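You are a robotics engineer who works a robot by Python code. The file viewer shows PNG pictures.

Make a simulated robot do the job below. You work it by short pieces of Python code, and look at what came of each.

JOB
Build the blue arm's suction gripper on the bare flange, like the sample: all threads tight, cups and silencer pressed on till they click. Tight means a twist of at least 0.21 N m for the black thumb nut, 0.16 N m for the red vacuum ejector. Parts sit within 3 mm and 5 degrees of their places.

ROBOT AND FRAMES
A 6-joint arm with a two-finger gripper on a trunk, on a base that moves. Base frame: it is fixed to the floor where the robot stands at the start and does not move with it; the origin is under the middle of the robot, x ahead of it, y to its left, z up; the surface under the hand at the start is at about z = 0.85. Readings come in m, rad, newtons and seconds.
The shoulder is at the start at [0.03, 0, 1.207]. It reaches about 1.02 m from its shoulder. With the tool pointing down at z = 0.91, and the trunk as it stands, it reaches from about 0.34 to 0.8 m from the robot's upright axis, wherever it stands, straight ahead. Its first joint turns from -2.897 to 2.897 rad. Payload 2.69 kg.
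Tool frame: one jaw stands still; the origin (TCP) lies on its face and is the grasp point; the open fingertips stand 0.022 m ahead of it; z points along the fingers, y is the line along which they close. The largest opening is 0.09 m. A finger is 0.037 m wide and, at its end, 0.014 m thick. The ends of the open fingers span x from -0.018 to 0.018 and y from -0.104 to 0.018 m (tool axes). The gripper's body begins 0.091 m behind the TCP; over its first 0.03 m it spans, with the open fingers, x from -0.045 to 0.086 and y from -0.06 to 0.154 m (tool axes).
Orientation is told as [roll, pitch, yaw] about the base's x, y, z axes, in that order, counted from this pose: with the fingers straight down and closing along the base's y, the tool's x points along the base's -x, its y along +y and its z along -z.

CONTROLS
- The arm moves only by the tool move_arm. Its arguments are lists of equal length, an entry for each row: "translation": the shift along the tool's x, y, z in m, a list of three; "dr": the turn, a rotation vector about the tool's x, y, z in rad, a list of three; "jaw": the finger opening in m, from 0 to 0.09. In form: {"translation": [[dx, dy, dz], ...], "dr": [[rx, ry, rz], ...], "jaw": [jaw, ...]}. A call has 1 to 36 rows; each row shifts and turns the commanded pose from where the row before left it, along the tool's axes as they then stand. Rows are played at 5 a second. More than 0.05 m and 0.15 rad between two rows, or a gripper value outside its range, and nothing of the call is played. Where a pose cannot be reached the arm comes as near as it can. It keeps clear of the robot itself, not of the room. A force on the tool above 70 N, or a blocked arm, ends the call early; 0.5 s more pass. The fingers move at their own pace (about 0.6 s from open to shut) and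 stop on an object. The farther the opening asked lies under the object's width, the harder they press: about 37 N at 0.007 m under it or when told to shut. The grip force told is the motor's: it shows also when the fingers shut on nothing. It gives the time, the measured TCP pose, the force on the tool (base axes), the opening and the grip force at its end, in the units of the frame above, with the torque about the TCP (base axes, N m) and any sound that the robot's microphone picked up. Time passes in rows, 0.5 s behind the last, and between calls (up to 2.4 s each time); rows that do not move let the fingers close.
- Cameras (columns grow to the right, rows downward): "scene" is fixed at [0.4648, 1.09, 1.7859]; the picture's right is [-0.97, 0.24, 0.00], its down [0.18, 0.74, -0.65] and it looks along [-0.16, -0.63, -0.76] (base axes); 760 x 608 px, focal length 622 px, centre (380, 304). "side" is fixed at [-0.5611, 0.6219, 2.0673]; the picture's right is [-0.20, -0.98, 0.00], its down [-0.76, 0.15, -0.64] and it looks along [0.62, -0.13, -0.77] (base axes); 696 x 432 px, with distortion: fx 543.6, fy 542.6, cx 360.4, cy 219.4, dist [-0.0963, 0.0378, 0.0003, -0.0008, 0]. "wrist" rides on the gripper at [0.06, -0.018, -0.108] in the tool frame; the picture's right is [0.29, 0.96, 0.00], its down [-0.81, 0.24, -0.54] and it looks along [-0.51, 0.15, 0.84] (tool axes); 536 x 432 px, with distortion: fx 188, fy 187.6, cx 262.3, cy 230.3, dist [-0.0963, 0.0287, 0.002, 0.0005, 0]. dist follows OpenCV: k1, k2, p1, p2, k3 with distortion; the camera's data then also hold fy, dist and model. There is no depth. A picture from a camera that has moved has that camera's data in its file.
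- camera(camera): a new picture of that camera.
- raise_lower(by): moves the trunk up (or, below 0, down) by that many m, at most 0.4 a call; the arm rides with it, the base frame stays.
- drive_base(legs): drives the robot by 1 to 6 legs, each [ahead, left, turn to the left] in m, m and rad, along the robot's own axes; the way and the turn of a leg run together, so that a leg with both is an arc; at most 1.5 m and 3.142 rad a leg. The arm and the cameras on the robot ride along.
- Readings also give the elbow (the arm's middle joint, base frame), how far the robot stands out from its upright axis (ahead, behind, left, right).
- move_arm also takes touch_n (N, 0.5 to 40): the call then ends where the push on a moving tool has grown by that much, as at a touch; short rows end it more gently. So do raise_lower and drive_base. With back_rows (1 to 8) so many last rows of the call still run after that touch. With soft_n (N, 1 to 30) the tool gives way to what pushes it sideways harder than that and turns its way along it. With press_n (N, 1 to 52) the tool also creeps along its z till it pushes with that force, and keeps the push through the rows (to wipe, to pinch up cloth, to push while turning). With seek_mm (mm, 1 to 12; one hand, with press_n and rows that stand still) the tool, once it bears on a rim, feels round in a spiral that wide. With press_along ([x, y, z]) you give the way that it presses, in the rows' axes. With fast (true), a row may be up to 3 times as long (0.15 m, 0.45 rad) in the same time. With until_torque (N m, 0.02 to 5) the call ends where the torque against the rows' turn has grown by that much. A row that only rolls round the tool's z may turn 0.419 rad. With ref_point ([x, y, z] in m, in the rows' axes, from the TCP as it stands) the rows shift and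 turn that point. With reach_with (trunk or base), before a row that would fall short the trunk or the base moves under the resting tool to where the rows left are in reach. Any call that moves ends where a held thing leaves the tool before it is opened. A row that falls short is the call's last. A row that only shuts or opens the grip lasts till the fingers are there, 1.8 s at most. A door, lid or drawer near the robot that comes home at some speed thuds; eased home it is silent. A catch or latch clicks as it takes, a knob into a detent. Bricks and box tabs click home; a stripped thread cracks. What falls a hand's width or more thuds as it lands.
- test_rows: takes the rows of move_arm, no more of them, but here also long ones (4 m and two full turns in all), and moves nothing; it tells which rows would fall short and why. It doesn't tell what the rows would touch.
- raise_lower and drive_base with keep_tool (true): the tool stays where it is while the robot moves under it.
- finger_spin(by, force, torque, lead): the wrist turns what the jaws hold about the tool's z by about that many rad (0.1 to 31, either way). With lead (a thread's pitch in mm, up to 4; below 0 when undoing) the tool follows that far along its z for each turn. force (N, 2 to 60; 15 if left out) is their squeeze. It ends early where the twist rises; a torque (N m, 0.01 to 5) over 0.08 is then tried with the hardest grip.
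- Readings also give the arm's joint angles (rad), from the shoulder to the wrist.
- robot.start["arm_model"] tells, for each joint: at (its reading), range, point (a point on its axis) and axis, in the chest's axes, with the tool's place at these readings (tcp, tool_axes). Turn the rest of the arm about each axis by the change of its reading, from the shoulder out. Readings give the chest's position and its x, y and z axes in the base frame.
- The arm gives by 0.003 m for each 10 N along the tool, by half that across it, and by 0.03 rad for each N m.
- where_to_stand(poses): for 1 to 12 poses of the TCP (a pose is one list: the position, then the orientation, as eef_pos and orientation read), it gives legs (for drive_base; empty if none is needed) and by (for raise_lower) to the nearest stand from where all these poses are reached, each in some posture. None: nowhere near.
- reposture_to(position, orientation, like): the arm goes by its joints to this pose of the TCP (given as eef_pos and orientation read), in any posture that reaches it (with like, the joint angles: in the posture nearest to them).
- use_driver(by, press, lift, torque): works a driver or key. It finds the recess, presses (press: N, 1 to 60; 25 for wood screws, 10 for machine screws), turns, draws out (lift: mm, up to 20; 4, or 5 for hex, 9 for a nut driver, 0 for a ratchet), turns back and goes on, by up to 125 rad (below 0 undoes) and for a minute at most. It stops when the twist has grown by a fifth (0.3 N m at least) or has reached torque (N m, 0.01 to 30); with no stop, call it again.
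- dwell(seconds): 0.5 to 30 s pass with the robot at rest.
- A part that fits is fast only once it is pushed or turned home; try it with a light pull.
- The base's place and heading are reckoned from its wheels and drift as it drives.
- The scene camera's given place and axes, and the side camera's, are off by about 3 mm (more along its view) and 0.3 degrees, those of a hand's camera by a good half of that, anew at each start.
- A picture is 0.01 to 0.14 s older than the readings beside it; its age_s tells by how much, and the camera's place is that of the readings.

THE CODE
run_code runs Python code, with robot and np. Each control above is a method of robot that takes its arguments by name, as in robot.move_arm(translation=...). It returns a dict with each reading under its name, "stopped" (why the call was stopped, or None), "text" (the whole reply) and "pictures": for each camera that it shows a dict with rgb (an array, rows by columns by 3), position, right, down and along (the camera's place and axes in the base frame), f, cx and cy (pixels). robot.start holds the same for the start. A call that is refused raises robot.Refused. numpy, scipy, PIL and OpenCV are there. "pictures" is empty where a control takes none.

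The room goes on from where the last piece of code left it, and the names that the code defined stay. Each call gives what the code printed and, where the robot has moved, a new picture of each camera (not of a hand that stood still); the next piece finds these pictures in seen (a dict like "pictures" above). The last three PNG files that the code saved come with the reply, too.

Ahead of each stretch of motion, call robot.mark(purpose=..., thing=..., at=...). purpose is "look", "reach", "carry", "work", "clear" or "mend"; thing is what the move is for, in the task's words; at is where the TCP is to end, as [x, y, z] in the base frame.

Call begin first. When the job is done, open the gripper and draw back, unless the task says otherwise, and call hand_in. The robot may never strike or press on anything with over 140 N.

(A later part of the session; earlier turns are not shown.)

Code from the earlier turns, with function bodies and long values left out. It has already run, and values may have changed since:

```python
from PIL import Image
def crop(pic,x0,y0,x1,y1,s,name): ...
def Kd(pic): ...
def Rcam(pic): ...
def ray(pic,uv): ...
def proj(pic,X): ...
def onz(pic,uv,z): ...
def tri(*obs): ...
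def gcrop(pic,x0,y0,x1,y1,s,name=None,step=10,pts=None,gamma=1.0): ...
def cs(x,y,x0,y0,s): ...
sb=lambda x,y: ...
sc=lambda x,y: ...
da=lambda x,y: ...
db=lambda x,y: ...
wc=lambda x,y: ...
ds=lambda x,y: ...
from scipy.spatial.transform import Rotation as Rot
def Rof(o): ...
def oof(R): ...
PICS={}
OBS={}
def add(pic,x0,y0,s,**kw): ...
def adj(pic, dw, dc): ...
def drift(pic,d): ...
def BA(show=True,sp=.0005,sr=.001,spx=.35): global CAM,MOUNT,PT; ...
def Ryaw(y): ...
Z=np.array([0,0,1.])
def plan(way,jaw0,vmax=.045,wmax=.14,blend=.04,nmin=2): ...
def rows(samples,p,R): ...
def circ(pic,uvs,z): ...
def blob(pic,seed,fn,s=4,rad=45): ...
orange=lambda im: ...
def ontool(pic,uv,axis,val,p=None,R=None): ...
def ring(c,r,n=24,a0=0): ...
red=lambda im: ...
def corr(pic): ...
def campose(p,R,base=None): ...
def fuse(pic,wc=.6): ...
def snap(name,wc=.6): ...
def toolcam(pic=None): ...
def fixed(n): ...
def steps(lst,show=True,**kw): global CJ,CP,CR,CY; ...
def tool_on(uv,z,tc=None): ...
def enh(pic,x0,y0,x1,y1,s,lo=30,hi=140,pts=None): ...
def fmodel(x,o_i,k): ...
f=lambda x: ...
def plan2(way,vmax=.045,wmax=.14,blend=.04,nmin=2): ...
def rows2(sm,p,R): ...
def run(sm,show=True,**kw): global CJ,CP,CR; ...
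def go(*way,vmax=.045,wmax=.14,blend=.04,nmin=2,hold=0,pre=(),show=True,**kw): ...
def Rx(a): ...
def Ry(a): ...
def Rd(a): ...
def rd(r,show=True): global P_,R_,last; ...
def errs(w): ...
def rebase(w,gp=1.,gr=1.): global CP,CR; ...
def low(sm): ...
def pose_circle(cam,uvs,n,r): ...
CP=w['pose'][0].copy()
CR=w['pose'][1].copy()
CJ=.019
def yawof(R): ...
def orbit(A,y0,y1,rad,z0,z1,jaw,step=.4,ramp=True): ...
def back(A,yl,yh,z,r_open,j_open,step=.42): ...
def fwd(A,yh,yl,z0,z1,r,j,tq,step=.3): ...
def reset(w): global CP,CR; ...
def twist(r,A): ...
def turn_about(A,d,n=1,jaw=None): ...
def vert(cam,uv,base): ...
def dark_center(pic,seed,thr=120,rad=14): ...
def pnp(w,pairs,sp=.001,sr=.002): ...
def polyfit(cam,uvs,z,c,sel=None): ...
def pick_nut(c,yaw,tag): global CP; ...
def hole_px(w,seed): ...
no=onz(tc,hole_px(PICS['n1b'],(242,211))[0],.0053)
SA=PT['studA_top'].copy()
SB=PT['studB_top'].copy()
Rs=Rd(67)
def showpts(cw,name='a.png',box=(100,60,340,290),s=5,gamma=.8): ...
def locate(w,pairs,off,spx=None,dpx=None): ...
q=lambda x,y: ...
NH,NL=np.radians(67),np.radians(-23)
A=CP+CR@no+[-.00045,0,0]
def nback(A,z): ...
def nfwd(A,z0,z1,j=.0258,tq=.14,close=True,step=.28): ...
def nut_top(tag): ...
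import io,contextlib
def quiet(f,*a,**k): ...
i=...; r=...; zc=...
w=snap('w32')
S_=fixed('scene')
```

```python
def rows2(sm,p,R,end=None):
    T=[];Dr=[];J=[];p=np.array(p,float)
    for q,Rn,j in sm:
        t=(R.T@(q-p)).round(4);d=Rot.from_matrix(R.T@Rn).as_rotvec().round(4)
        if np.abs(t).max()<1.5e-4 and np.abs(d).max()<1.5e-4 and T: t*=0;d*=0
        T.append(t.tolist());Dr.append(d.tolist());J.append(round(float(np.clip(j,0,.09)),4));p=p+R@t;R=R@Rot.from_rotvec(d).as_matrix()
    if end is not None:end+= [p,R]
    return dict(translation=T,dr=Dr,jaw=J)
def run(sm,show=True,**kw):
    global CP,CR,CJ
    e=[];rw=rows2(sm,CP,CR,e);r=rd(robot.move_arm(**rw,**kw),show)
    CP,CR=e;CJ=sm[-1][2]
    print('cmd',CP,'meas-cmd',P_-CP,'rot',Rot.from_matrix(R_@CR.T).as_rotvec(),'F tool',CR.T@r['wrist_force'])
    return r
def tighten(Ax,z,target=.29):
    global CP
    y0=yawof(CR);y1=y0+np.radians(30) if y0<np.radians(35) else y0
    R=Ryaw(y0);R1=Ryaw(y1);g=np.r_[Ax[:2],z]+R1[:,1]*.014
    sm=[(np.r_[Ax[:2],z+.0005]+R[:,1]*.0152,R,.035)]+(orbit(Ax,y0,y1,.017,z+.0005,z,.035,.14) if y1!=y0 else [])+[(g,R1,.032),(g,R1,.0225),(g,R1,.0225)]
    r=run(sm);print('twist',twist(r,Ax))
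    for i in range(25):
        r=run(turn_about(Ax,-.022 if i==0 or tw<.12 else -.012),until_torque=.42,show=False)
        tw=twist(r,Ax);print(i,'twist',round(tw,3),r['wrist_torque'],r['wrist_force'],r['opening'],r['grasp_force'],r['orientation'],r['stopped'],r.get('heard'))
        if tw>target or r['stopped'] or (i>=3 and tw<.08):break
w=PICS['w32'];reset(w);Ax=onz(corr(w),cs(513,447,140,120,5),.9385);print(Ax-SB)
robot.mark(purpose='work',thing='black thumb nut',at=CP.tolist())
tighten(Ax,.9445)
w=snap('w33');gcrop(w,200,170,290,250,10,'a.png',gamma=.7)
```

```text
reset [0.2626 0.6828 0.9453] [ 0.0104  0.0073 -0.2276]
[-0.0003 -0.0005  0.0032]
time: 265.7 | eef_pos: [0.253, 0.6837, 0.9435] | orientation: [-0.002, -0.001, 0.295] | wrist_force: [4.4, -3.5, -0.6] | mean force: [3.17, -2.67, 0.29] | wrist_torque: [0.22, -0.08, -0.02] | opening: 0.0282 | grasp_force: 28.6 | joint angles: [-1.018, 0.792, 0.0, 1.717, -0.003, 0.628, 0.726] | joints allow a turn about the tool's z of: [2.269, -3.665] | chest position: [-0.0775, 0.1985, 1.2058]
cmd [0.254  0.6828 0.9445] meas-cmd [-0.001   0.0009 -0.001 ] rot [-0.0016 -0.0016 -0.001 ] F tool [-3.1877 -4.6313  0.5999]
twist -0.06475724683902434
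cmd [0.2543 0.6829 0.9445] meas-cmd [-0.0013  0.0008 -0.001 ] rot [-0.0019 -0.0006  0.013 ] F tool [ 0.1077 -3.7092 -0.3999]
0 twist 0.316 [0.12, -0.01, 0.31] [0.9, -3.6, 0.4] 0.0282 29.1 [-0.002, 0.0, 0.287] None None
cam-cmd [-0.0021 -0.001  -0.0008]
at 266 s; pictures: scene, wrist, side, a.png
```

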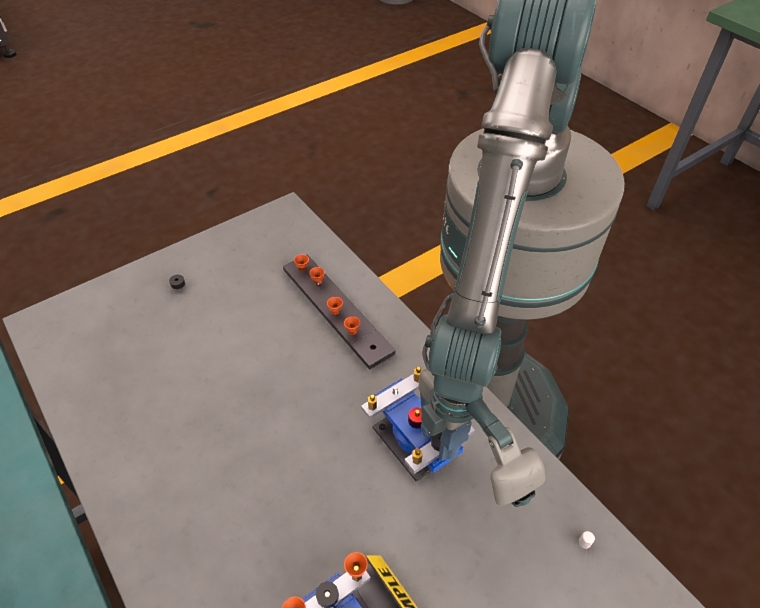

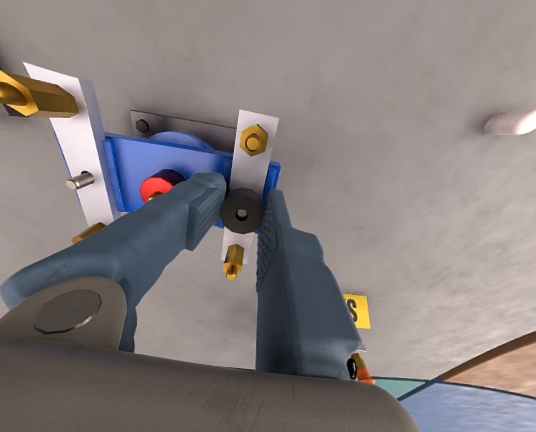

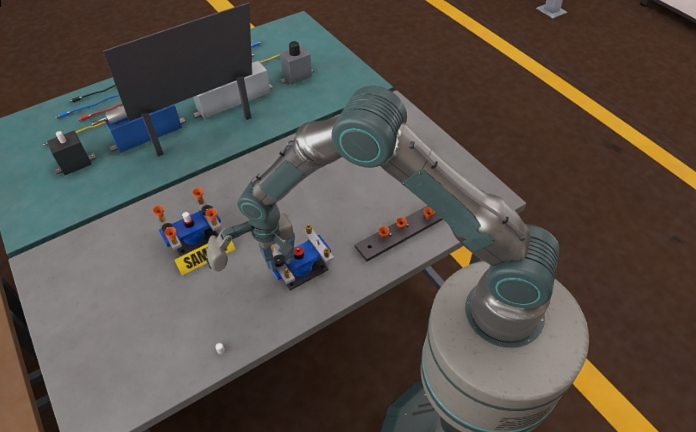

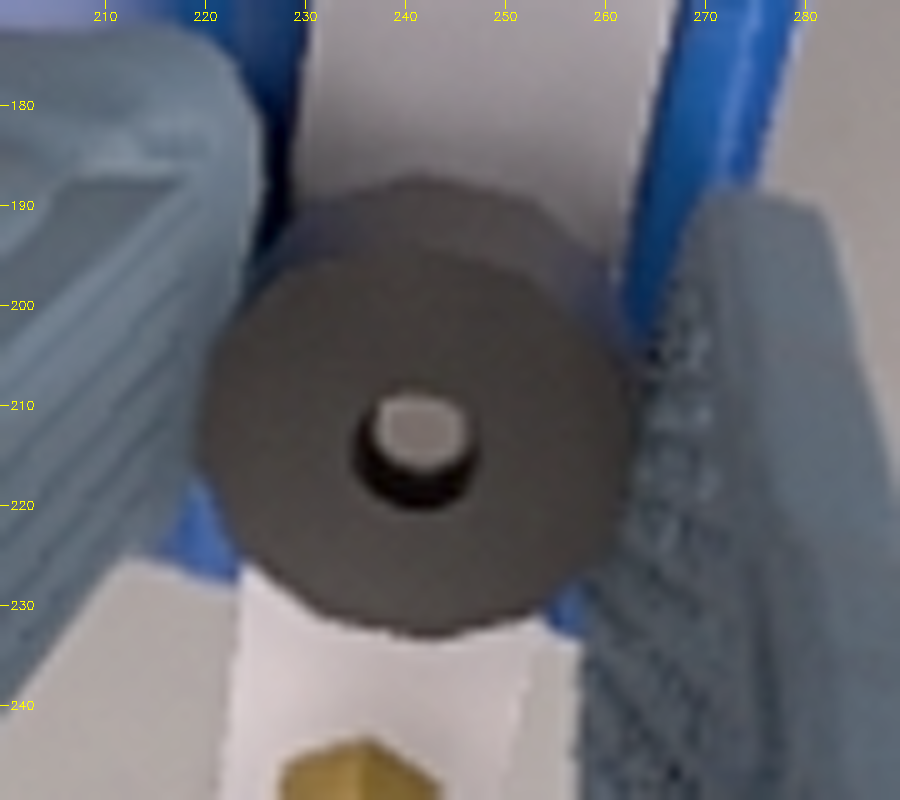

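```python
w=PICS['w33'];fuse(w,.2);cw=corr(w)
showpts(cw,'a.png',(200,100,300,290),6)
tc=toolcam()
for zt in (.0215,.0225):print(zt,[onz(tc,cs(*u,200,170,10),zt) for u in[(673,0),(622,290),(535,625),(503,790),(308,0),(222,790)]])
```

```text
{'barbE': (-286, 611), 'barbB_far': (187, 1061), 'barbB_near': (316, 253), 'barbA_far': (-763, 914), 'barbA_near': (-1293, -72), 'studA_top': (-780, 511), 'studB_top': (252, 673)}
0.0215 [array([ 0.0272, -0.0047,  0.0215]), array([ 0.0061, -0.002 ,  0.0215]), array([-0.0237, -0.0005,  0.0215]), array([-0.0407,  0.0012,  0.0215]), array([ 0.0204, -0.0283,  0.0215]), array([-0.0477, -0.0219,  0.0215])]
0.0225 [array([ 0.027 , -0.0046,  0.0225]), array([ 0.0057, -0.0019,  0.0225]), array([-0.0243, -0.0004,  0.0225]), array([-0.0415,  0.0014,  0.0225]), array([ 0.0201, -0.0284,  0.0225]), array([-0.0485, -0.0219,  0.0225])]
at 266 s; pictures: a.png
```

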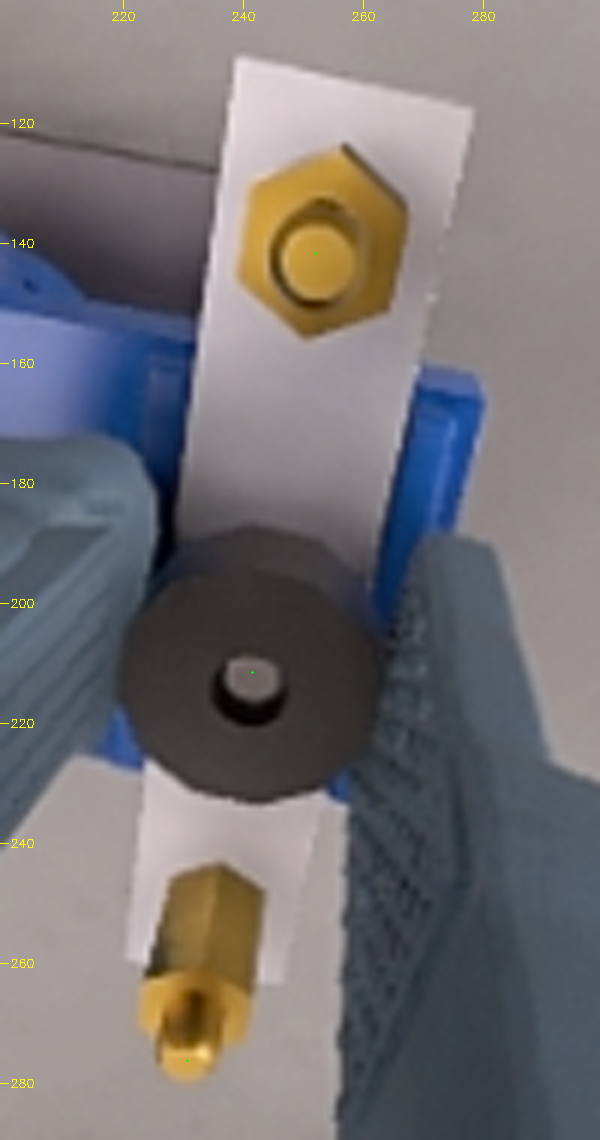

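```python
add('w33',200,100,6,barbB_near=(317,256),barbB_far=(186,1063))
def release_nut(Ax):
    pre=turn_about(Ax,.022,1,.035);a=pre[0][0]+CR[:,1]*.003+Z*.002;pre.append((a,pre[0][1],.035))
    robot.mark(purpose='clear',thing='black thumb nut',at=(a+Z*.06).tolist())
    run(pre,show=False);return a
a=release_nut(Ax)
N1=PT['nut1'].copy();Rn=Rd(36.9);Pn=np.r_[N1[:2],.91]+Rn[:,1]*.0175
robot.mark(purpose='reach',thing='second black thumb nut',at=Pn.tolist())
go((a+Z*.04,CR,.035),(a+Z*.075,CR,.035),(Pn+Z*.07,Rn,.038),(Pn,Rn,.038),blend=.05,vmax=.048)
w=snap('w34',.3);print(errs(w)*1000);rebase(w,.6,.4);cw=corr(w)
u=hole_px(w,proj(cw,N1))[0];c=onz(cw,u,.8668);print(c,c-N1)
polyfit(cw,blob(w,u+[0,10],lambda im:im.mean(2)<100,rad=60),c[2],c)
gcrop(cw,200,145,290,235,8,'a.png',pts=proj(cw,np.r_[[c],ring(c,.015,12,np.radians(21.9))]),gamma=.6)
S24=fixed('scene');D24=fixed('side')
gcrop(S24,350,355,490,490,7,'b.png',gamma=.7,pts=proj(S24,[np.r_[SB[:2],.9385]]))
```

```text
cmd [0.2532 0.6857 0.9465] meas-cmd [-0.0027  0.0017 -0.0012] rot [-0.0041 -0.0002 -0.001 ] F tool [0.5237 0.6825 0.8   ]
time: 272.3 | eef_pos: [0.6403, 0.1805, 0.9111] | orientation: [0.001, 0.003, 0.64] | wrist_force: [-0.4, 0.1, -0.6] | wrist_torque: [-0.02, -0.01, 0.01] | opening: 0.0379 | grasp_force: 0.1 | joint angles: [0.023, 1.073, 0.0, 1.201, 0.002, 0.866, -0.663] | joints allow a turn about the tool's z of: [3.665, -2.269] | chest position: [-0.0742, 0.1949, 1.2055]
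cmd [0.6429 0.1802 0.91  ] meas-cmd [-0.0026  0.0003  0.0011] rot [-0.001  0.003 -0.004] F tool [0.2599 0.3201 0.6   ]
cam-cmd [-0.0017 -0.001   0.001 ]
[[-2.5636  0.3084  1.1012 -1.0247  3.0419 -4.0069]
 [-1.8154 -0.8909  1.0061  1.3866  4.509  -3.5311]]
rebased [-2.1895 -0.2913  1.0536  0.1809  3.7754 -3.769 ]
[0.6538 0.1658 0.8668] [ 0.0004 -0.0005  0.    ]
poly [13.1756 24.2579  7.3494  8.643   9.1279] flat normal 18.880251336118903
at 272 s; pictures: scene, wrist, side, a.png, b.png
```

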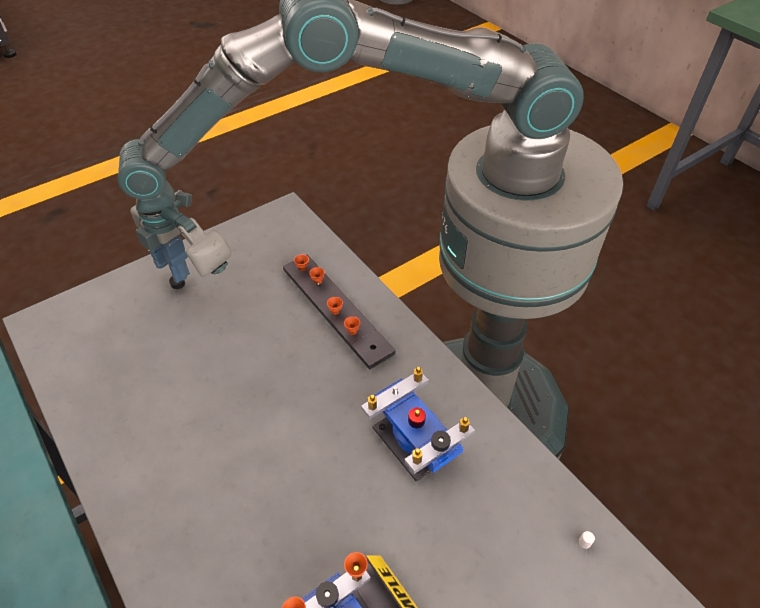

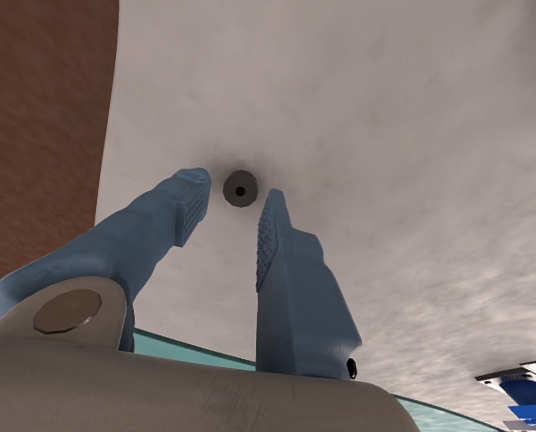

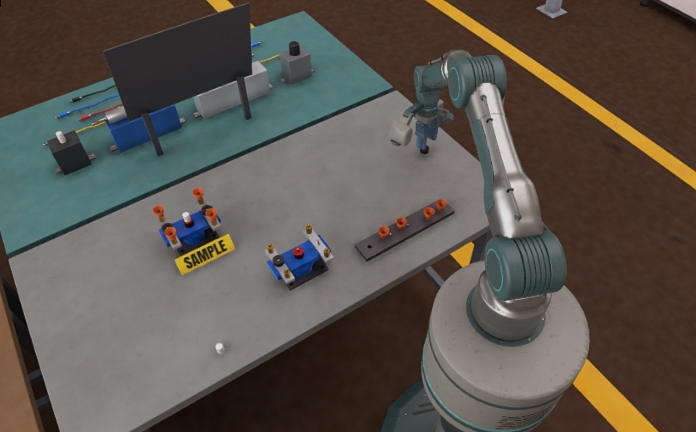

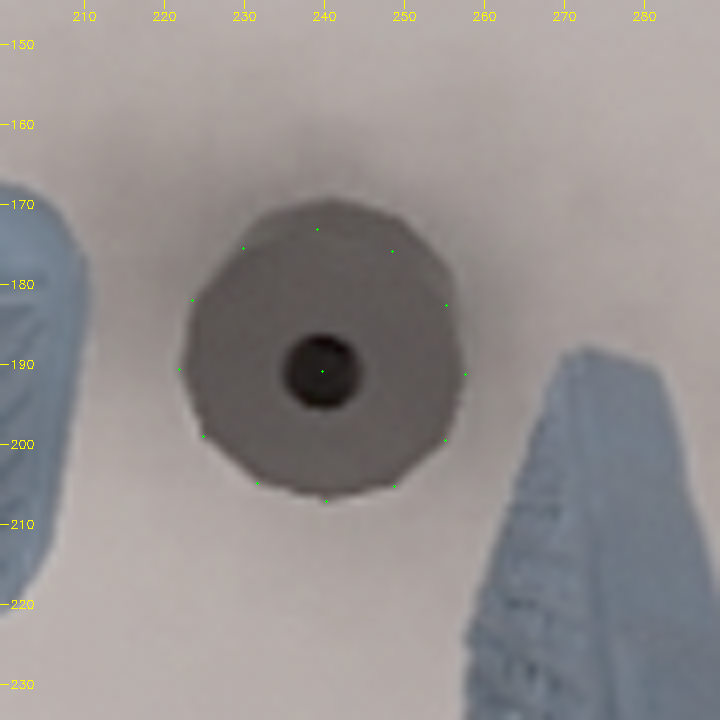

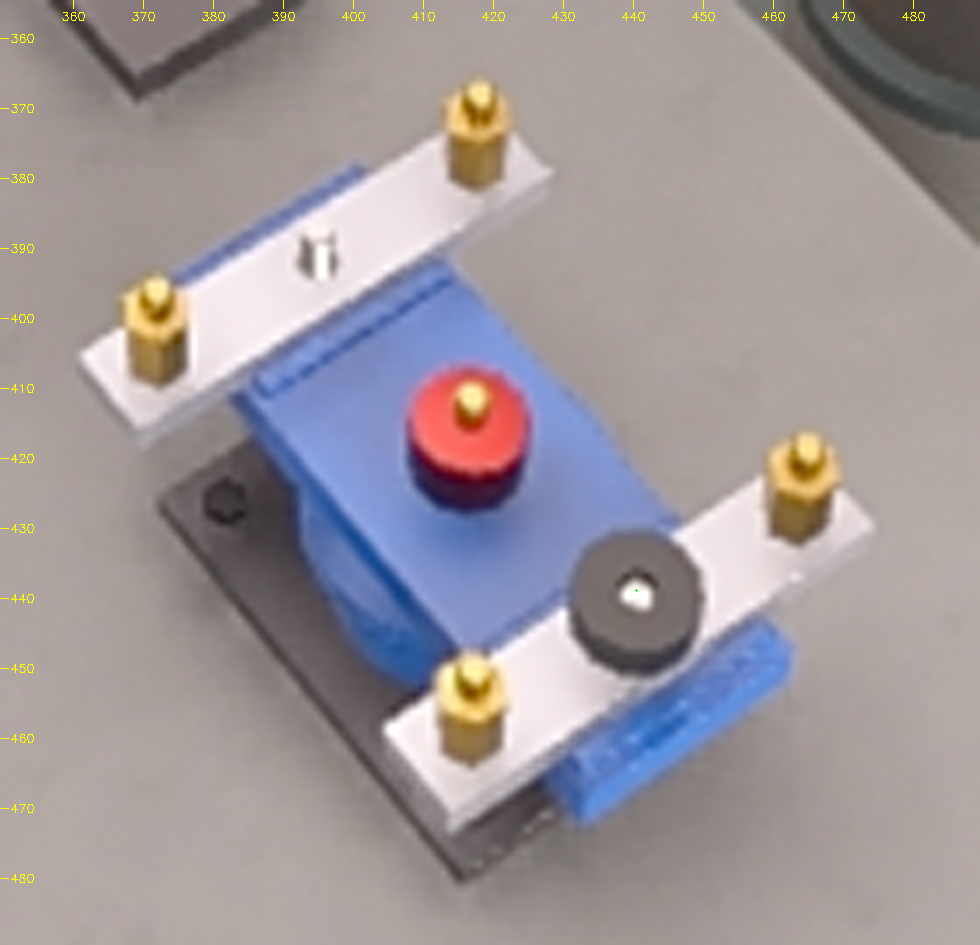

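```python
R=Rd(36.9);y=R[:,1];b=np.r_[c[:2],.872]+y*.0175
robot.mark(purpose='reach',thing='second black thumb nut',at=(b-y*.0035).tolist())
go((b+Z*.02,R,.038),(b+Z*.003,R,.038),vmax=.018,blend=.01,show=False)
r=run([(b+Z*h,R,.038) for h in (.002,.001,0,-.001,-.002,-.003,-.004)],touch_n=2.5)
w=snap('n2a');z=(w['tcp'][2]+w['pc'][2])/2;print('touch z',z);CP[2]=(z+.8722)/2-.0005;w['cmd']=(CP.copy(),CR.copy());fuse(w)
t=onz(toolcam(),hole_px(w,(238,210))[0],.0052);print('nut in tool',t)
g=CP+R@[t[0],t[1]+.0140,0]+Z*.0006
assert np.linalg.norm(g-CP)<.007
r=run([(g,R,.033),(g,R,.025),(g,R,.025)])
w=snap('n2b');u=hole_px(w,(242,211))[0];no=onz(toolcam(),u,.0053);print(u,no)
assert r['opening']>.0278 and abs(u[1]-211.9)<1.5
Ph=SA+Z*(.017+.018)-Rs@no
robot.mark(purpose='carry',thing='second black thumb nut',at=Ph.tolist())
go((np.r_[CP[:2],.94],CR,.025),(np.r_[.6*Ph[:2]+.4*CP[:2],1.008],Rd(57),.025),(np.r_[Ph[:2],1.01],Rs,.025),(Ph,Rs,.025),blend=.03,vmax=.04,pre=[(g+Z*.004,R,.025)])
w=snap('w35',.3);print(errs(w)*1000);cw=corr(w)
showpts(cw,box=(120,90,360,300))
S_=fixed('scene');gcrop(S_,345,335,455,445,8,'b.png',gamma=.7,pts=proj(S_,[SA+Z*.035]))
```

```text
cmd [0.6432 0.1798 0.875 ] meas-cmd [-0.002   0.0008  0.0019] rot [ 0.0012  0.0034 -0.004 ] F tool [-0.06  0.08  0.5 ]
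time: 275.4 | eef_pos: [0.6418, 0.1806, 0.8724] | orientation: [0.001, 0.002, 0.639] | wrist_force: [-0.7, -0.6, 1.5] | wrist_torque: [0.01, 0.02, -0.01] | opening: 0.0379 | grasp_force: 0.1 | joint angles: [0.023, 1.145, 0.0, 1.169, 0.002, 0.826, -0.663] | joints allow a turn about the tool's z of: [3.665, -2.269] | chest position: [-0.0745, 0.1948, 1.2055] | stopped in row 7: the force on the tool changed by as much as was asked; the commanded pose now lies on the row's line, as far along as the tool got
cmd [0.6432 0.1798 0.868 ] meas-cmd [-0.0014  0.0008  0.0044] rot [-0.0004  0.0022 -0.005 ] F tool [ 0.9201 -0.0596 -1.5   ]
cam-cmd [-0.0011  0.0001  0.0036]
touch z 0.8720385392135153
nut in tool [-0.0013 -0.0183  0.0052]
time: 276.3 | eef_pos: [0.645, 0.1782, 0.8736] | orientation: [-0.003, -0.002, 0.64] | wrist_force: [0.5, 0.1, 0.1] | mean force: [-0.36, -0.15, 0.29] | wrist_torque: [-0.02, -0.03, 0.02] | opening: 0.0281 | grasp_force: 17.3 | joint angles: [0.026, 1.148, 0.0, 1.159, 0.0, 0.827, -0.665] | joints allow a turn about the tool's z of: [3.665, -2.269] | chest position: [-0.0742, 0.1949, 1.2055]
cmd [0.6468 0.1771 0.8722] meas-cmd [-0.0018  0.0011  0.0014] rot [-0.0012 -0.0034 -0.004 ] F tool [-0.4599 -0.2202 -0.1   ]
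cam-cmd [-0.0019  0.0001  0.0013]
[241.782 212.245] [-0.0004 -0.0138  0.0053]
time: 281.3 | eef_pos: [0.2859, 0.5682, 0.9744] | orientation: [-0.004, 0.003, 1.171] | wrist_force: [0.4, -0.8, -0.5] | wrist_torque: [0.03, -0.01, -0.01] | opening: 0.0281 | grasp_force: 17.8 | joint angles: [-0.836, 0.625, 0.0, 1.965, -0.01, 0.553, -0.325] | joints allow a turn about the tool's z of: [3.316, -2.618] | chest position: [-0.0777, 0.1989, 1.2055]
cmd [0.2895 0.5672 0.976 ] meas-cmd [-0.0036  0.001  -0.0016] rot [-0.0043 -0.0025  0.0016] F tool [ 0.5801 -0.6808  0.5   ]
cam-cmd [-0.0019 -0.     -0.0014]
[[-3.5656  0.976  -1.6011 -4.2848 -2.5031  1.6082]
 [-1.8531 -0.2806 -1.5343 -5.5475 -1.6688  0.3024]]
{'barbE': (780, 789), 'barbB_far': (715, 1080), 'barbB_near': (1128, 939), 'barbA_far': (374, 682), 'barbA_near': (904, 409), 'studA_top': (619, 520), 'studB_top': (894, 956)}
at 281 s; pictures: scene, wrist, side, a.png, b.png
```

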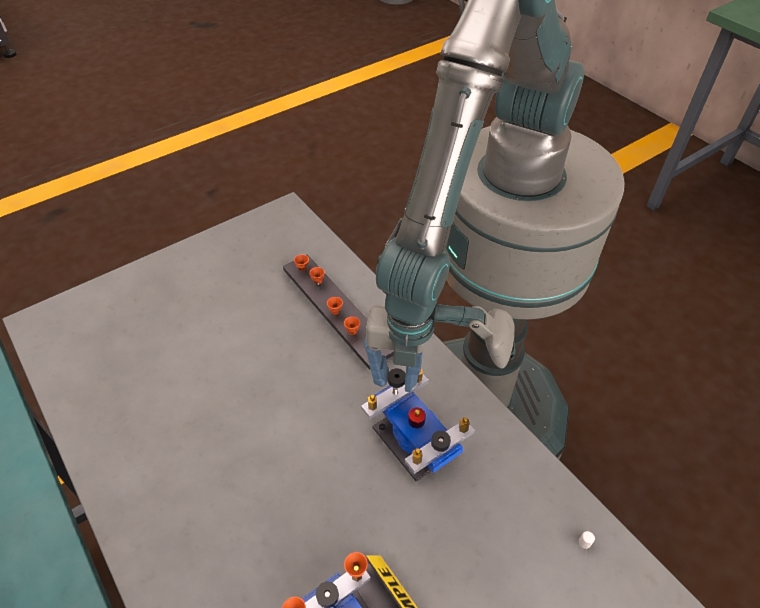

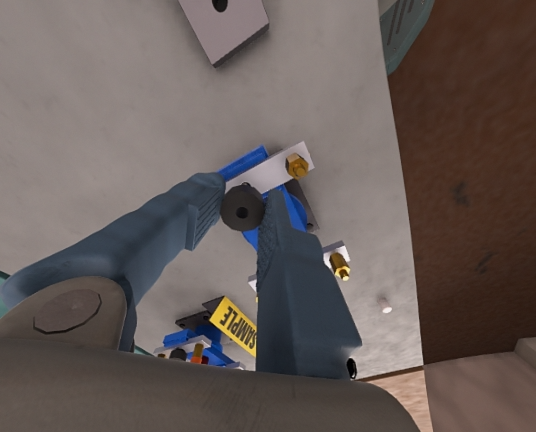

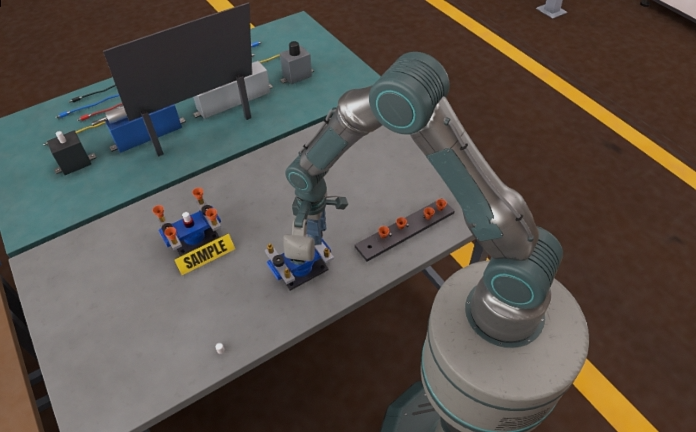

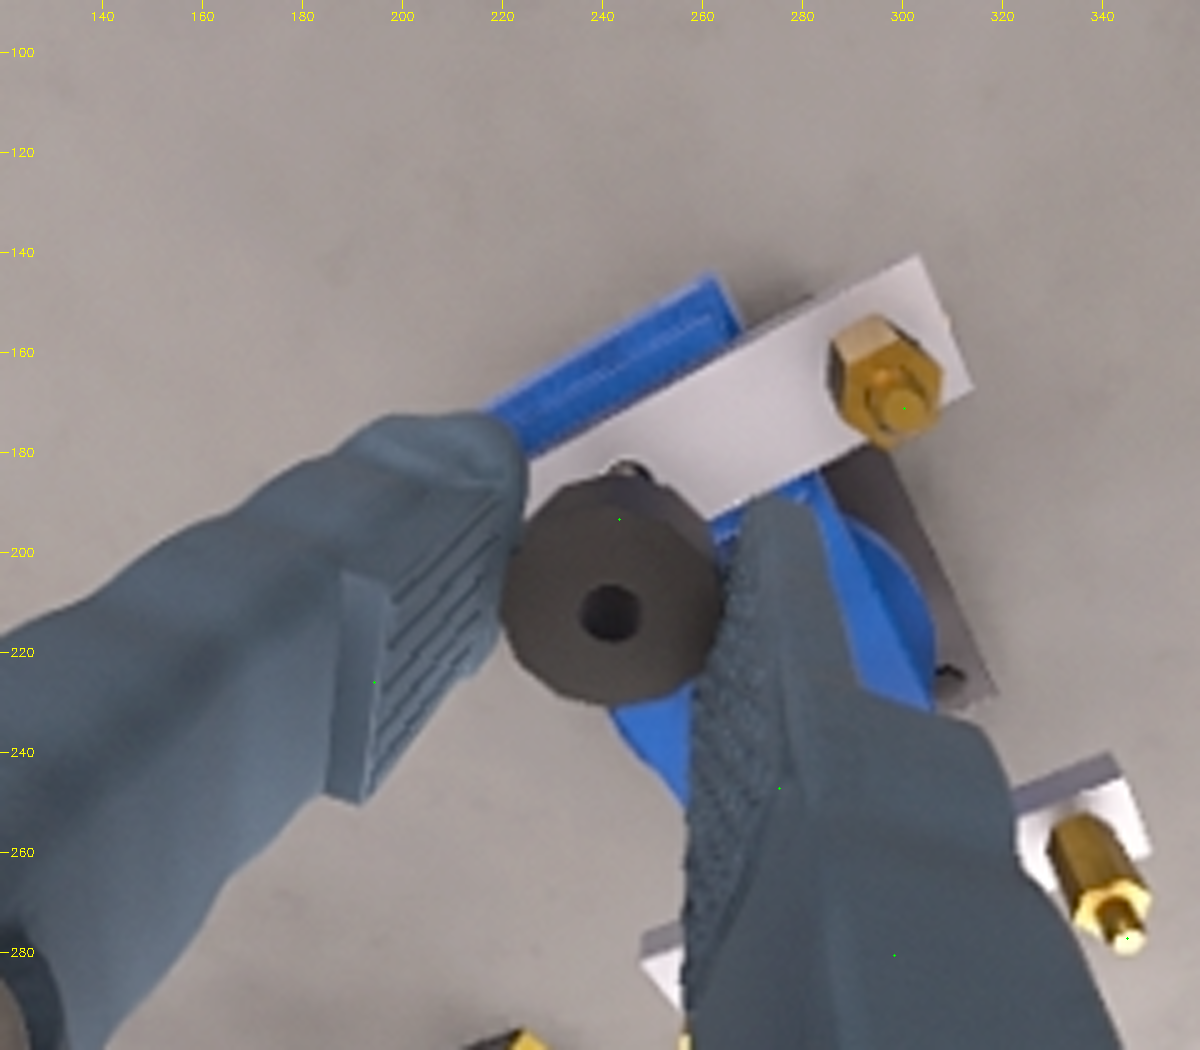

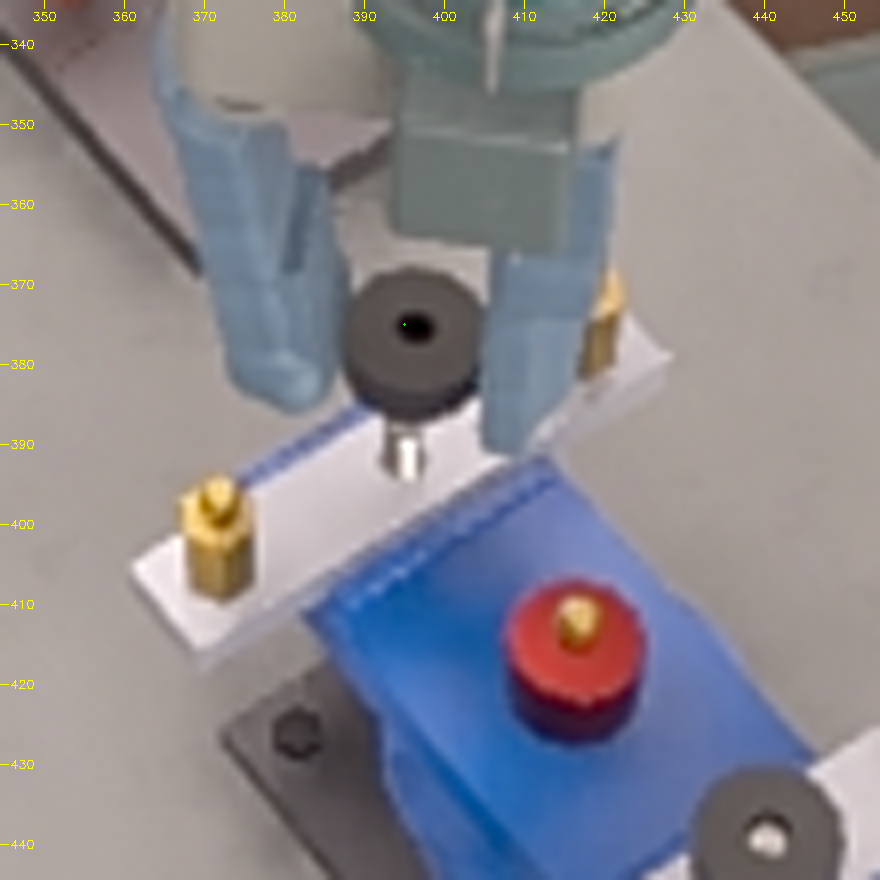

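```python
w=PICS['w35'];fuse(w,.1)
add('w35',120,90,5,barbA_near=(901,409),barbB_near=(1127,942))
bAn=PT['barbA_near'].copy();bAn[2]=.952
hw=locate(w,[(PT['barbB_near'],OBS['barbB_near']['w35']),(bAn,OBS['barbA_near']['w35'])],no,cs(415,327,345,335,8));print(hw-SA)
CP=hw-CR@no
P0=SA-Rs@no;z0=SA[2]+.017+.0053
robot.mark(purpose='carry',thing='second black thumb nut',at=[*P0[:2],z0-.007])
hs=[.013,.009,.005,.002,.0005,-.001,-.0025,-.004,-.005,-.006,-.007,-.008,-.009,-.010,-.011]
r=run([(np.r_[P0[:2],z0+h],Rs,.025) for h in hs],touch_n=3)
w=snap('w36');hh=(w['tcp'][2]+w['pc'][2])/2-z0;print(errs(w)*1000,'height',hh)
CP[2]=z0+hh-.0003;w['cmd']=(CP.copy(),CR.copy());fuse(w,.3)
showpts(corr(w),box=(140,100,380,320))
S_=fixed('scene');gcrop(S_,345,335,455,445,8,'b.png',gamma=.7,pts=proj(S_,[np.r_[SA[:2],CP[2]-.005]]))
```

```text
loc-cmd [-2.5559  0.6849 -1.5773] [-5.2249 -2.2976  0.3853] res [-0.09 -0.23  0.18  0.22  0.28  0.19]
[-0.0025  0.0006  0.0335]
time: 283.3 | eef_pos: [0.2897, 0.5692, 0.9578] | orientation: [-0.004, 0.003, 1.169] | wrist_force: [0.3, 0.0, 1.4] | wrist_torque: [-0.02, 0.01, 0.01] | opening: 0.0281 | grasp_force: 17.3 | joint angles: [-0.833, 0.661, 0.0, 1.957, -0.012, 0.525, -0.326] | joints allow a turn about the tool's z of: [3.316, -2.618] | chest position: [-0.0777, 0.199, 1.2055] | stopped in row 7: the force on the tool changed by as much as was asked; the commanded pose now lies on the row's line, as far along as the tool got
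cmd [0.2895 0.5672 0.947 ] meas-cmd [0.0002 0.002  0.0108] rot [-0.0043 -0.0025 -0.0004] F tool [-0.1172 -0.2762 -1.4   ]
cam-cmd [0.0005 0.001  0.0113]
[[ 0.2264  1.9623 10.8206 -4.2873 -2.4988 -0.3918]
 [ 0.52    0.4479 10.9336 -7.9723 -1.0204  1.0909]] height 7.038525660651995e-05
{'barbE': (698, 795), 'barbB_far': (625, 1098), 'barbB_near': (1074, 954), 'barbA_far': (252, 687), 'barbA_near': (847, 388), 'studA_top': (523, 506), 'studB_top': (818, 965)}
at 283 s; pictures: scene, wrist, side, a.png, b.png
```

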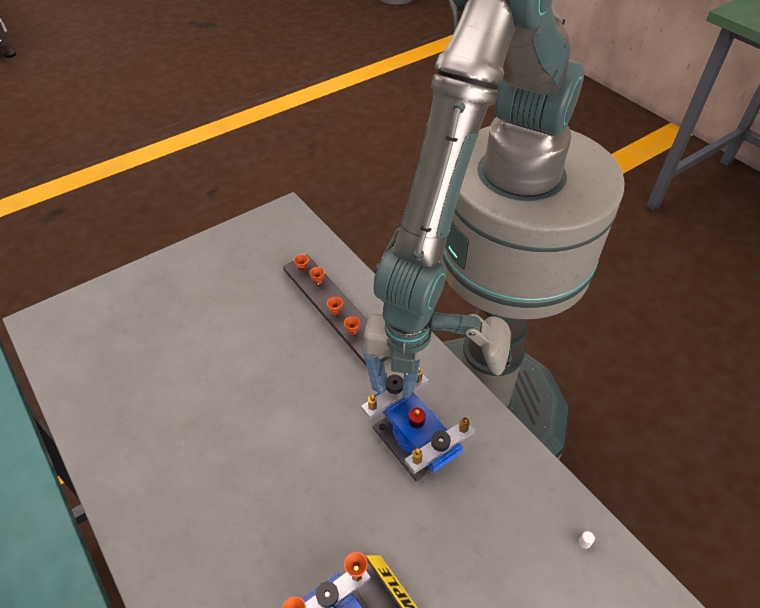

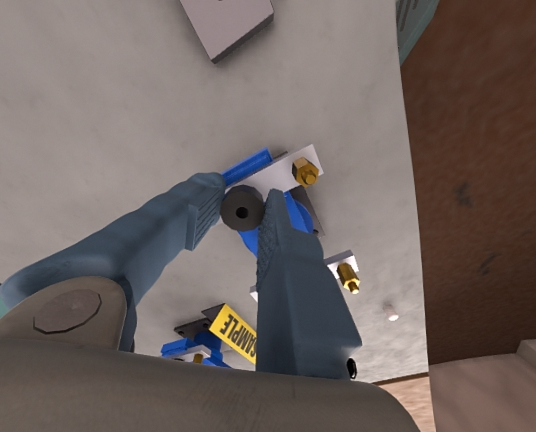

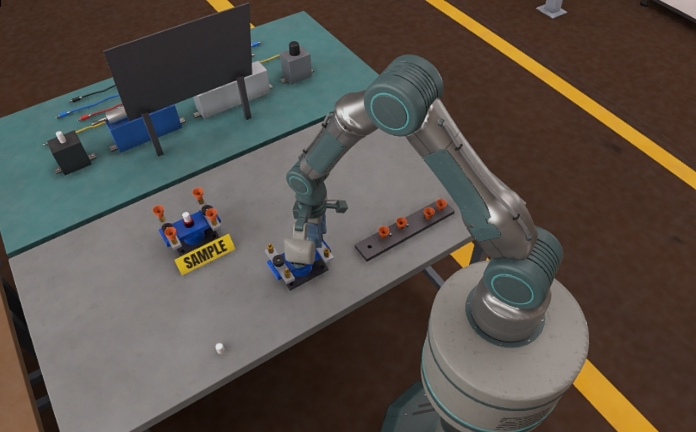

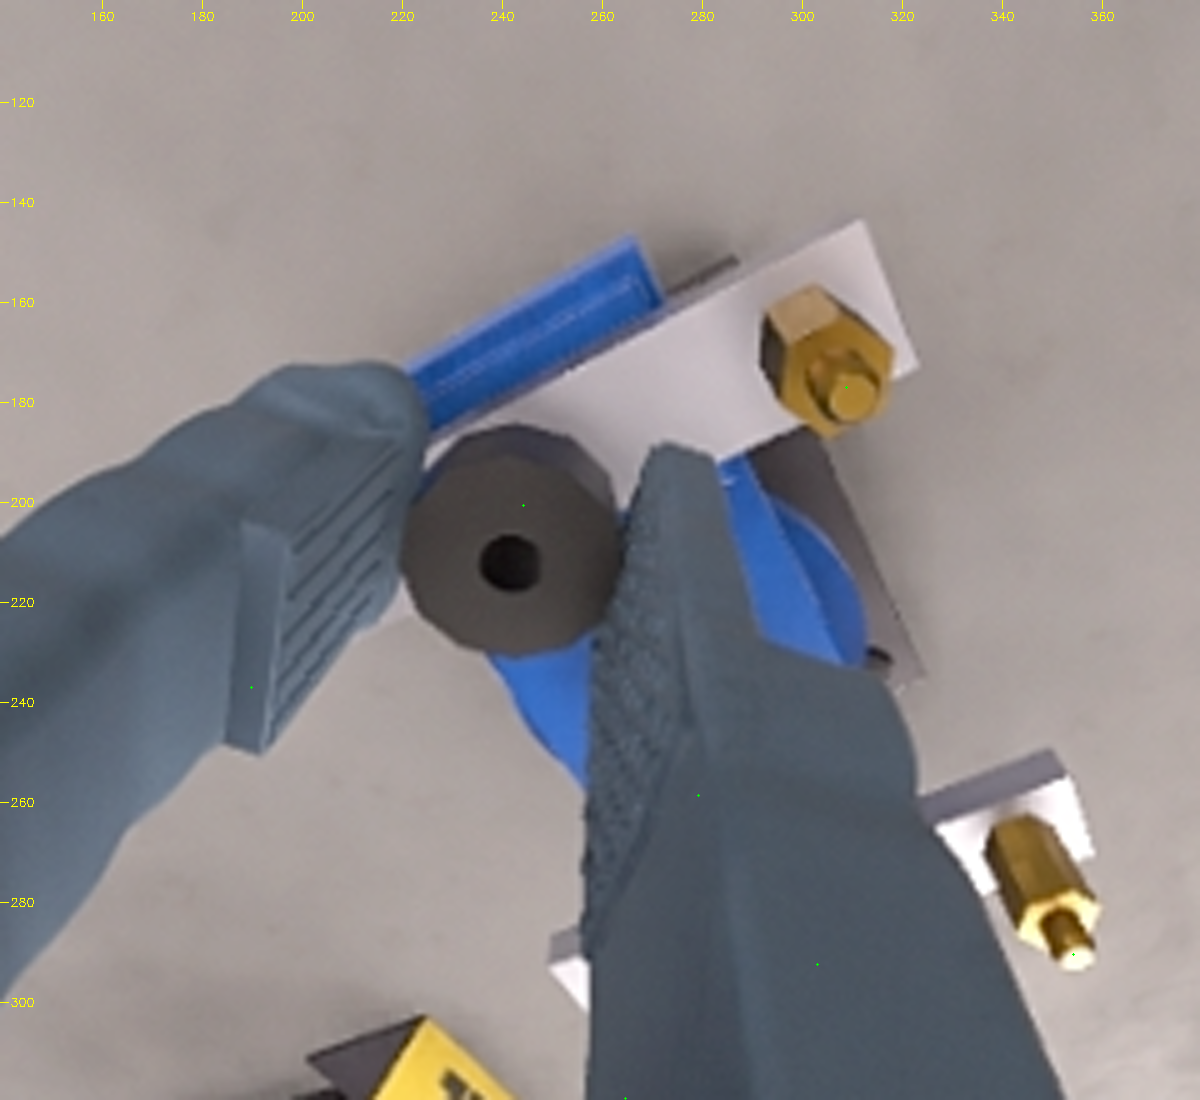

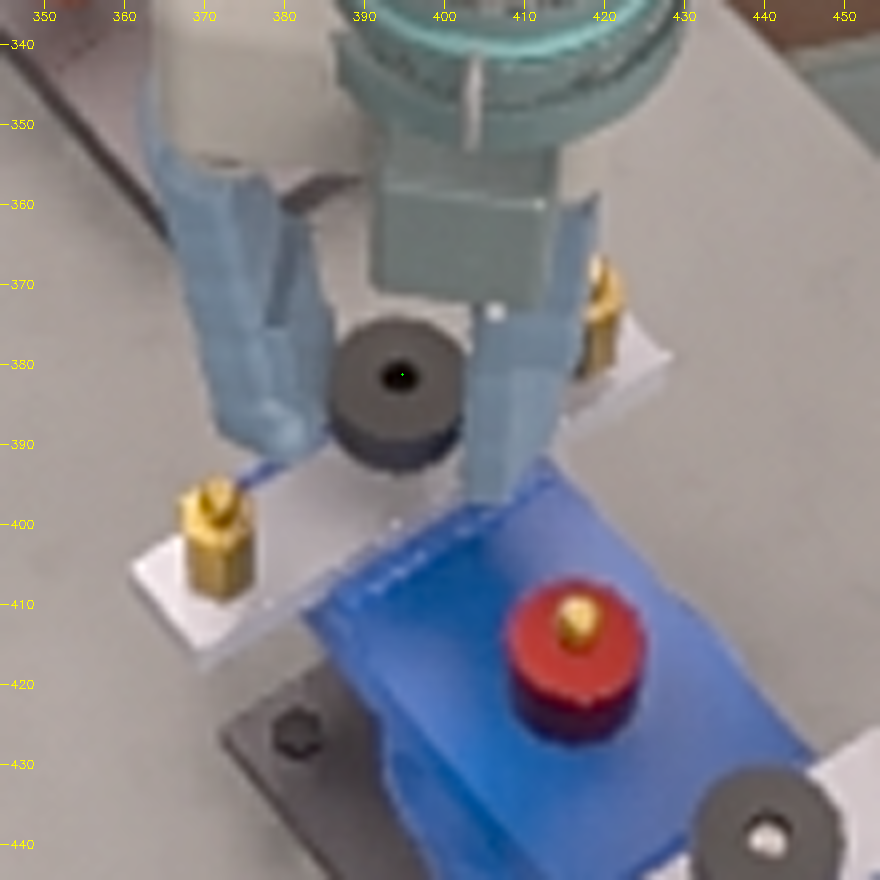

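```python
w=PICS['w36']
add('w36',140,100,5,barbA_near=(850,394),barbB_near=(1076,957))
hw=locate(w,[(PT['barbB_near'],OBS['barbB_near']['w36']),(bAn,OBS['barbA_near']['w36'])],no,cs(399,376,345,335,8));print(hw-SA)
P0=CP+(SA-hw)*[1,1,0]
hs=[.0008,.0004,-.001,-.0025,-.004,-.005,-.006,-.007,-.008,-.009,-.010,-.011]
r=run([(np.r_[P0[:2],z0+h],Rs,.025) for h in hs],touch_n=3)
w=snap('w37');hh=(w['tcp'][2]+w['pc'][2])/2-z0;print(errs(w)*1000,'height',hh)
CP[2]=z0+hh-.0003;w['cmd']=(CP.copy(),CR.copy());fuse(w,.3)
S_=fixed('scene');gcrop(S_,345,335,455,445,8,'b.png',gamma=.7,pts=proj(S_,[np.r_[SA[:2],CP[2]-.005]]))
```

```text
loc-cmd [0.4963 0.4928 0.0763] [-5.0588 -1.7255 -0.4727] res [-0.13 -0.13  0.12  0.1   0.15  0.22]
[0.0005 0.0005 0.0169]
time: 285.5 | eef_pos: [0.2891, 0.5683, 0.9524] | orientation: [-0.003, 0.003, 1.169] | wrist_force: [-3.2, 0.5, 0.9] | wrist_torque: [0.03, 0.06, 0.01] | opening: 0.0281 | grasp_force: 18.0 | joint angles: [-0.833, 0.672, 0.0, 1.957, -0.009, 0.517, -0.33] | joints allow a turn about the tool's z of: [3.316, -2.618] | chest position: [-0.078, 0.1992, 1.2055] | stopped in row 9: the force on the tool changed by as much as was asked; the commanded pose now lies on the row's line, as far along as the tool got
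cmd [0.289  0.5668 0.9469] meas-cmd [0.0001 0.0015 0.0055] rot [-0.0039 -0.0016 -0.0004] F tool [ 0.79    3.141  -0.9001]
cam-cmd [0.0007 0.0023 0.0057]
[[ 0.1368  1.4978  5.4746 -3.8964 -1.5784 -0.3933]
 [ 0.5874  1.7666  5.4252 -7.2034  0.3222  1.0506]] height -0.005424065404800782
at 285 s; pictures: scene, wrist, side, b.png
```

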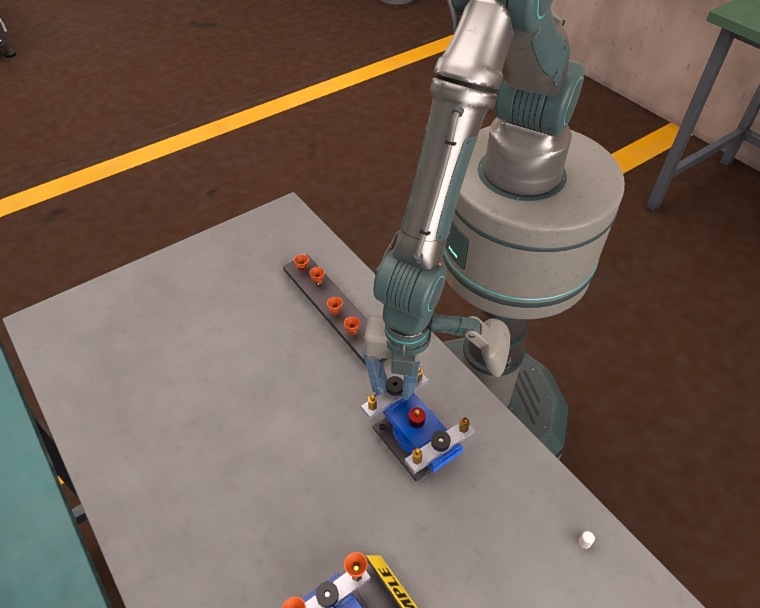

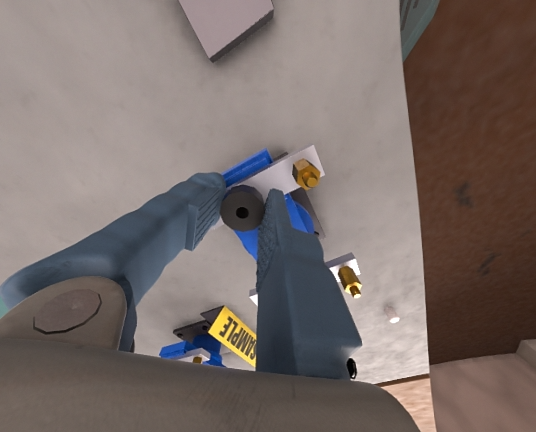

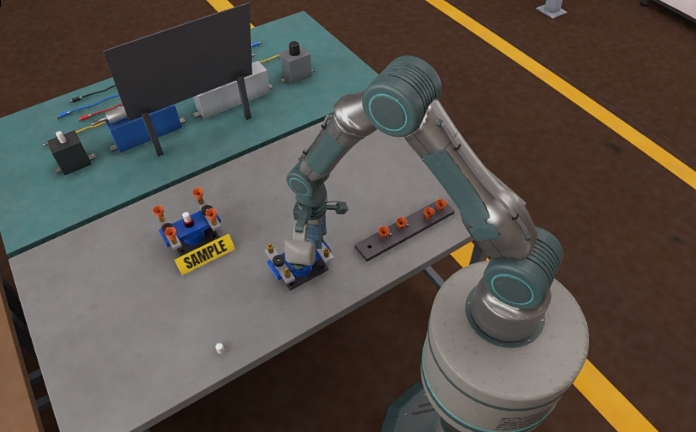

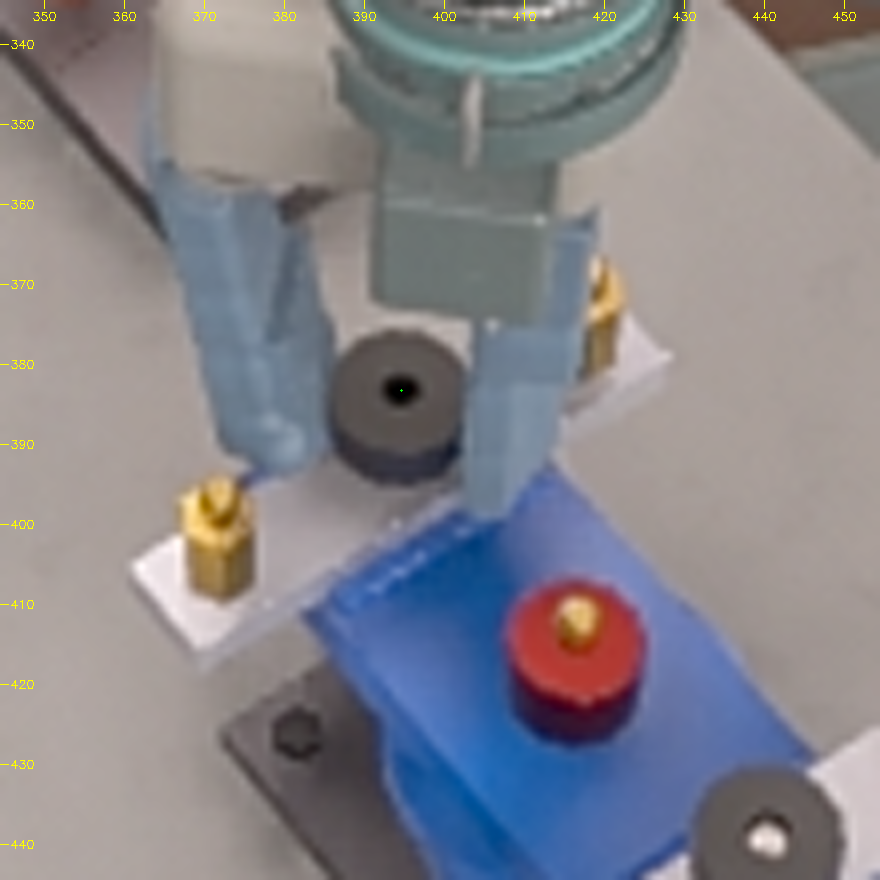

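```python
A=CP+CR@no+[-.0006,.0001,0];CR=Rot.from_rotvec([-.003,-.0008,0]).as_matrix()@CR
robot.mark(purpose='work',thing='second black thumb nut',at=(np.r_[A[:2],.9445]+Ryaw(NL)[:,1]*.014).tolist())
R=Ryaw(NH)
r=run([(np.r_[A[:2],.9505]+R[:,1]*.014,R,.025)]+orbit(A,NH,NL,.014,.9492,.9484,.025,step=.2),fast=True,until_torque=.14)
print(nut_top('u0'))
zc=.9492
for i in range(5):
    if r['stopped']:break
    A[:2]+=np.clip(np.array(r['wrist_force'][:2])*.00007,-.0004,.0004)
    r=quiet(nback,A,zc)
    if r['stopped']:print('back',r['text']);break
    r=quiet(nfwd,A,zc,zc-.0008,step=.32);zc-=.0003;quiet(nut_top,'u%d'%(i+1))
Image.fromarray(np.hstack([gcrop(PICS['u%d'%k],231,202,253,224,10,gamma=.7) for k in range(i+2)])).save('a.png')
gcrop(PICS['u%d'%(i+1)],140,120,340,290,5,'b.png',20,gamma=.7)
```

```text
time: 288.4 | eef_pos: [0.3078, 0.5759, 0.9491] | orientation: [-0.002, 0.003, -0.408] | wrist_force: [-0.7, 3.7, 1.0] | wrist_torque: [0.06, 0.02, 0.0] | opening: 0.0281 | grasp_force: 17.9 | joint angles: [-0.813, 0.703, 0.0, 1.899, 0.003, 0.539, 1.218] | joints allow a turn about the tool's z of: [1.745, -4.189] | chest position: [-0.0769, 0.1996, 1.2067]
cmd [0.3067 0.5748 0.9484] meas-cmd [0.0011 0.0011 0.0007] rot [-0.0007  0.0036 -0.0066] F tool [ 2.09    3.1324 -1.    ]
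cam-cmd [0.0019 0.0008 0.0013]
(array([241.5835, 212.7543]), np.float64(0.9462696551200515))
  t 293.0 z 0.9493 F [2.5, 2.1, 1.4] T [0.03, 0.08, 0.04] o 0.0283 14.4 None None
  t 297.4 z 0.9493 F [0.1, 3.7, 0.1] T [0.0, 0.1, 0.02] o 0.0286 10.6 None None
  t 301.9 z 0.9496 F [1.7, -0.9, 1.4] T [0.03, -0.03, 0.03] o 0.0283 11.3 None None
  t 306.3 z 0.949 F [3.7, -1.4, 1.9] T [0.05, -0.01, 0.07] o 0.0286 11.4 None None
  t 310.8 z 0.9474 F [-1.9, 0.5, 0.6] T [0.03, 0.06, -0.04] o 0.0286 10.9 None None
at 311 s; pictures: scene, wrist, side, a.png, b.png
```

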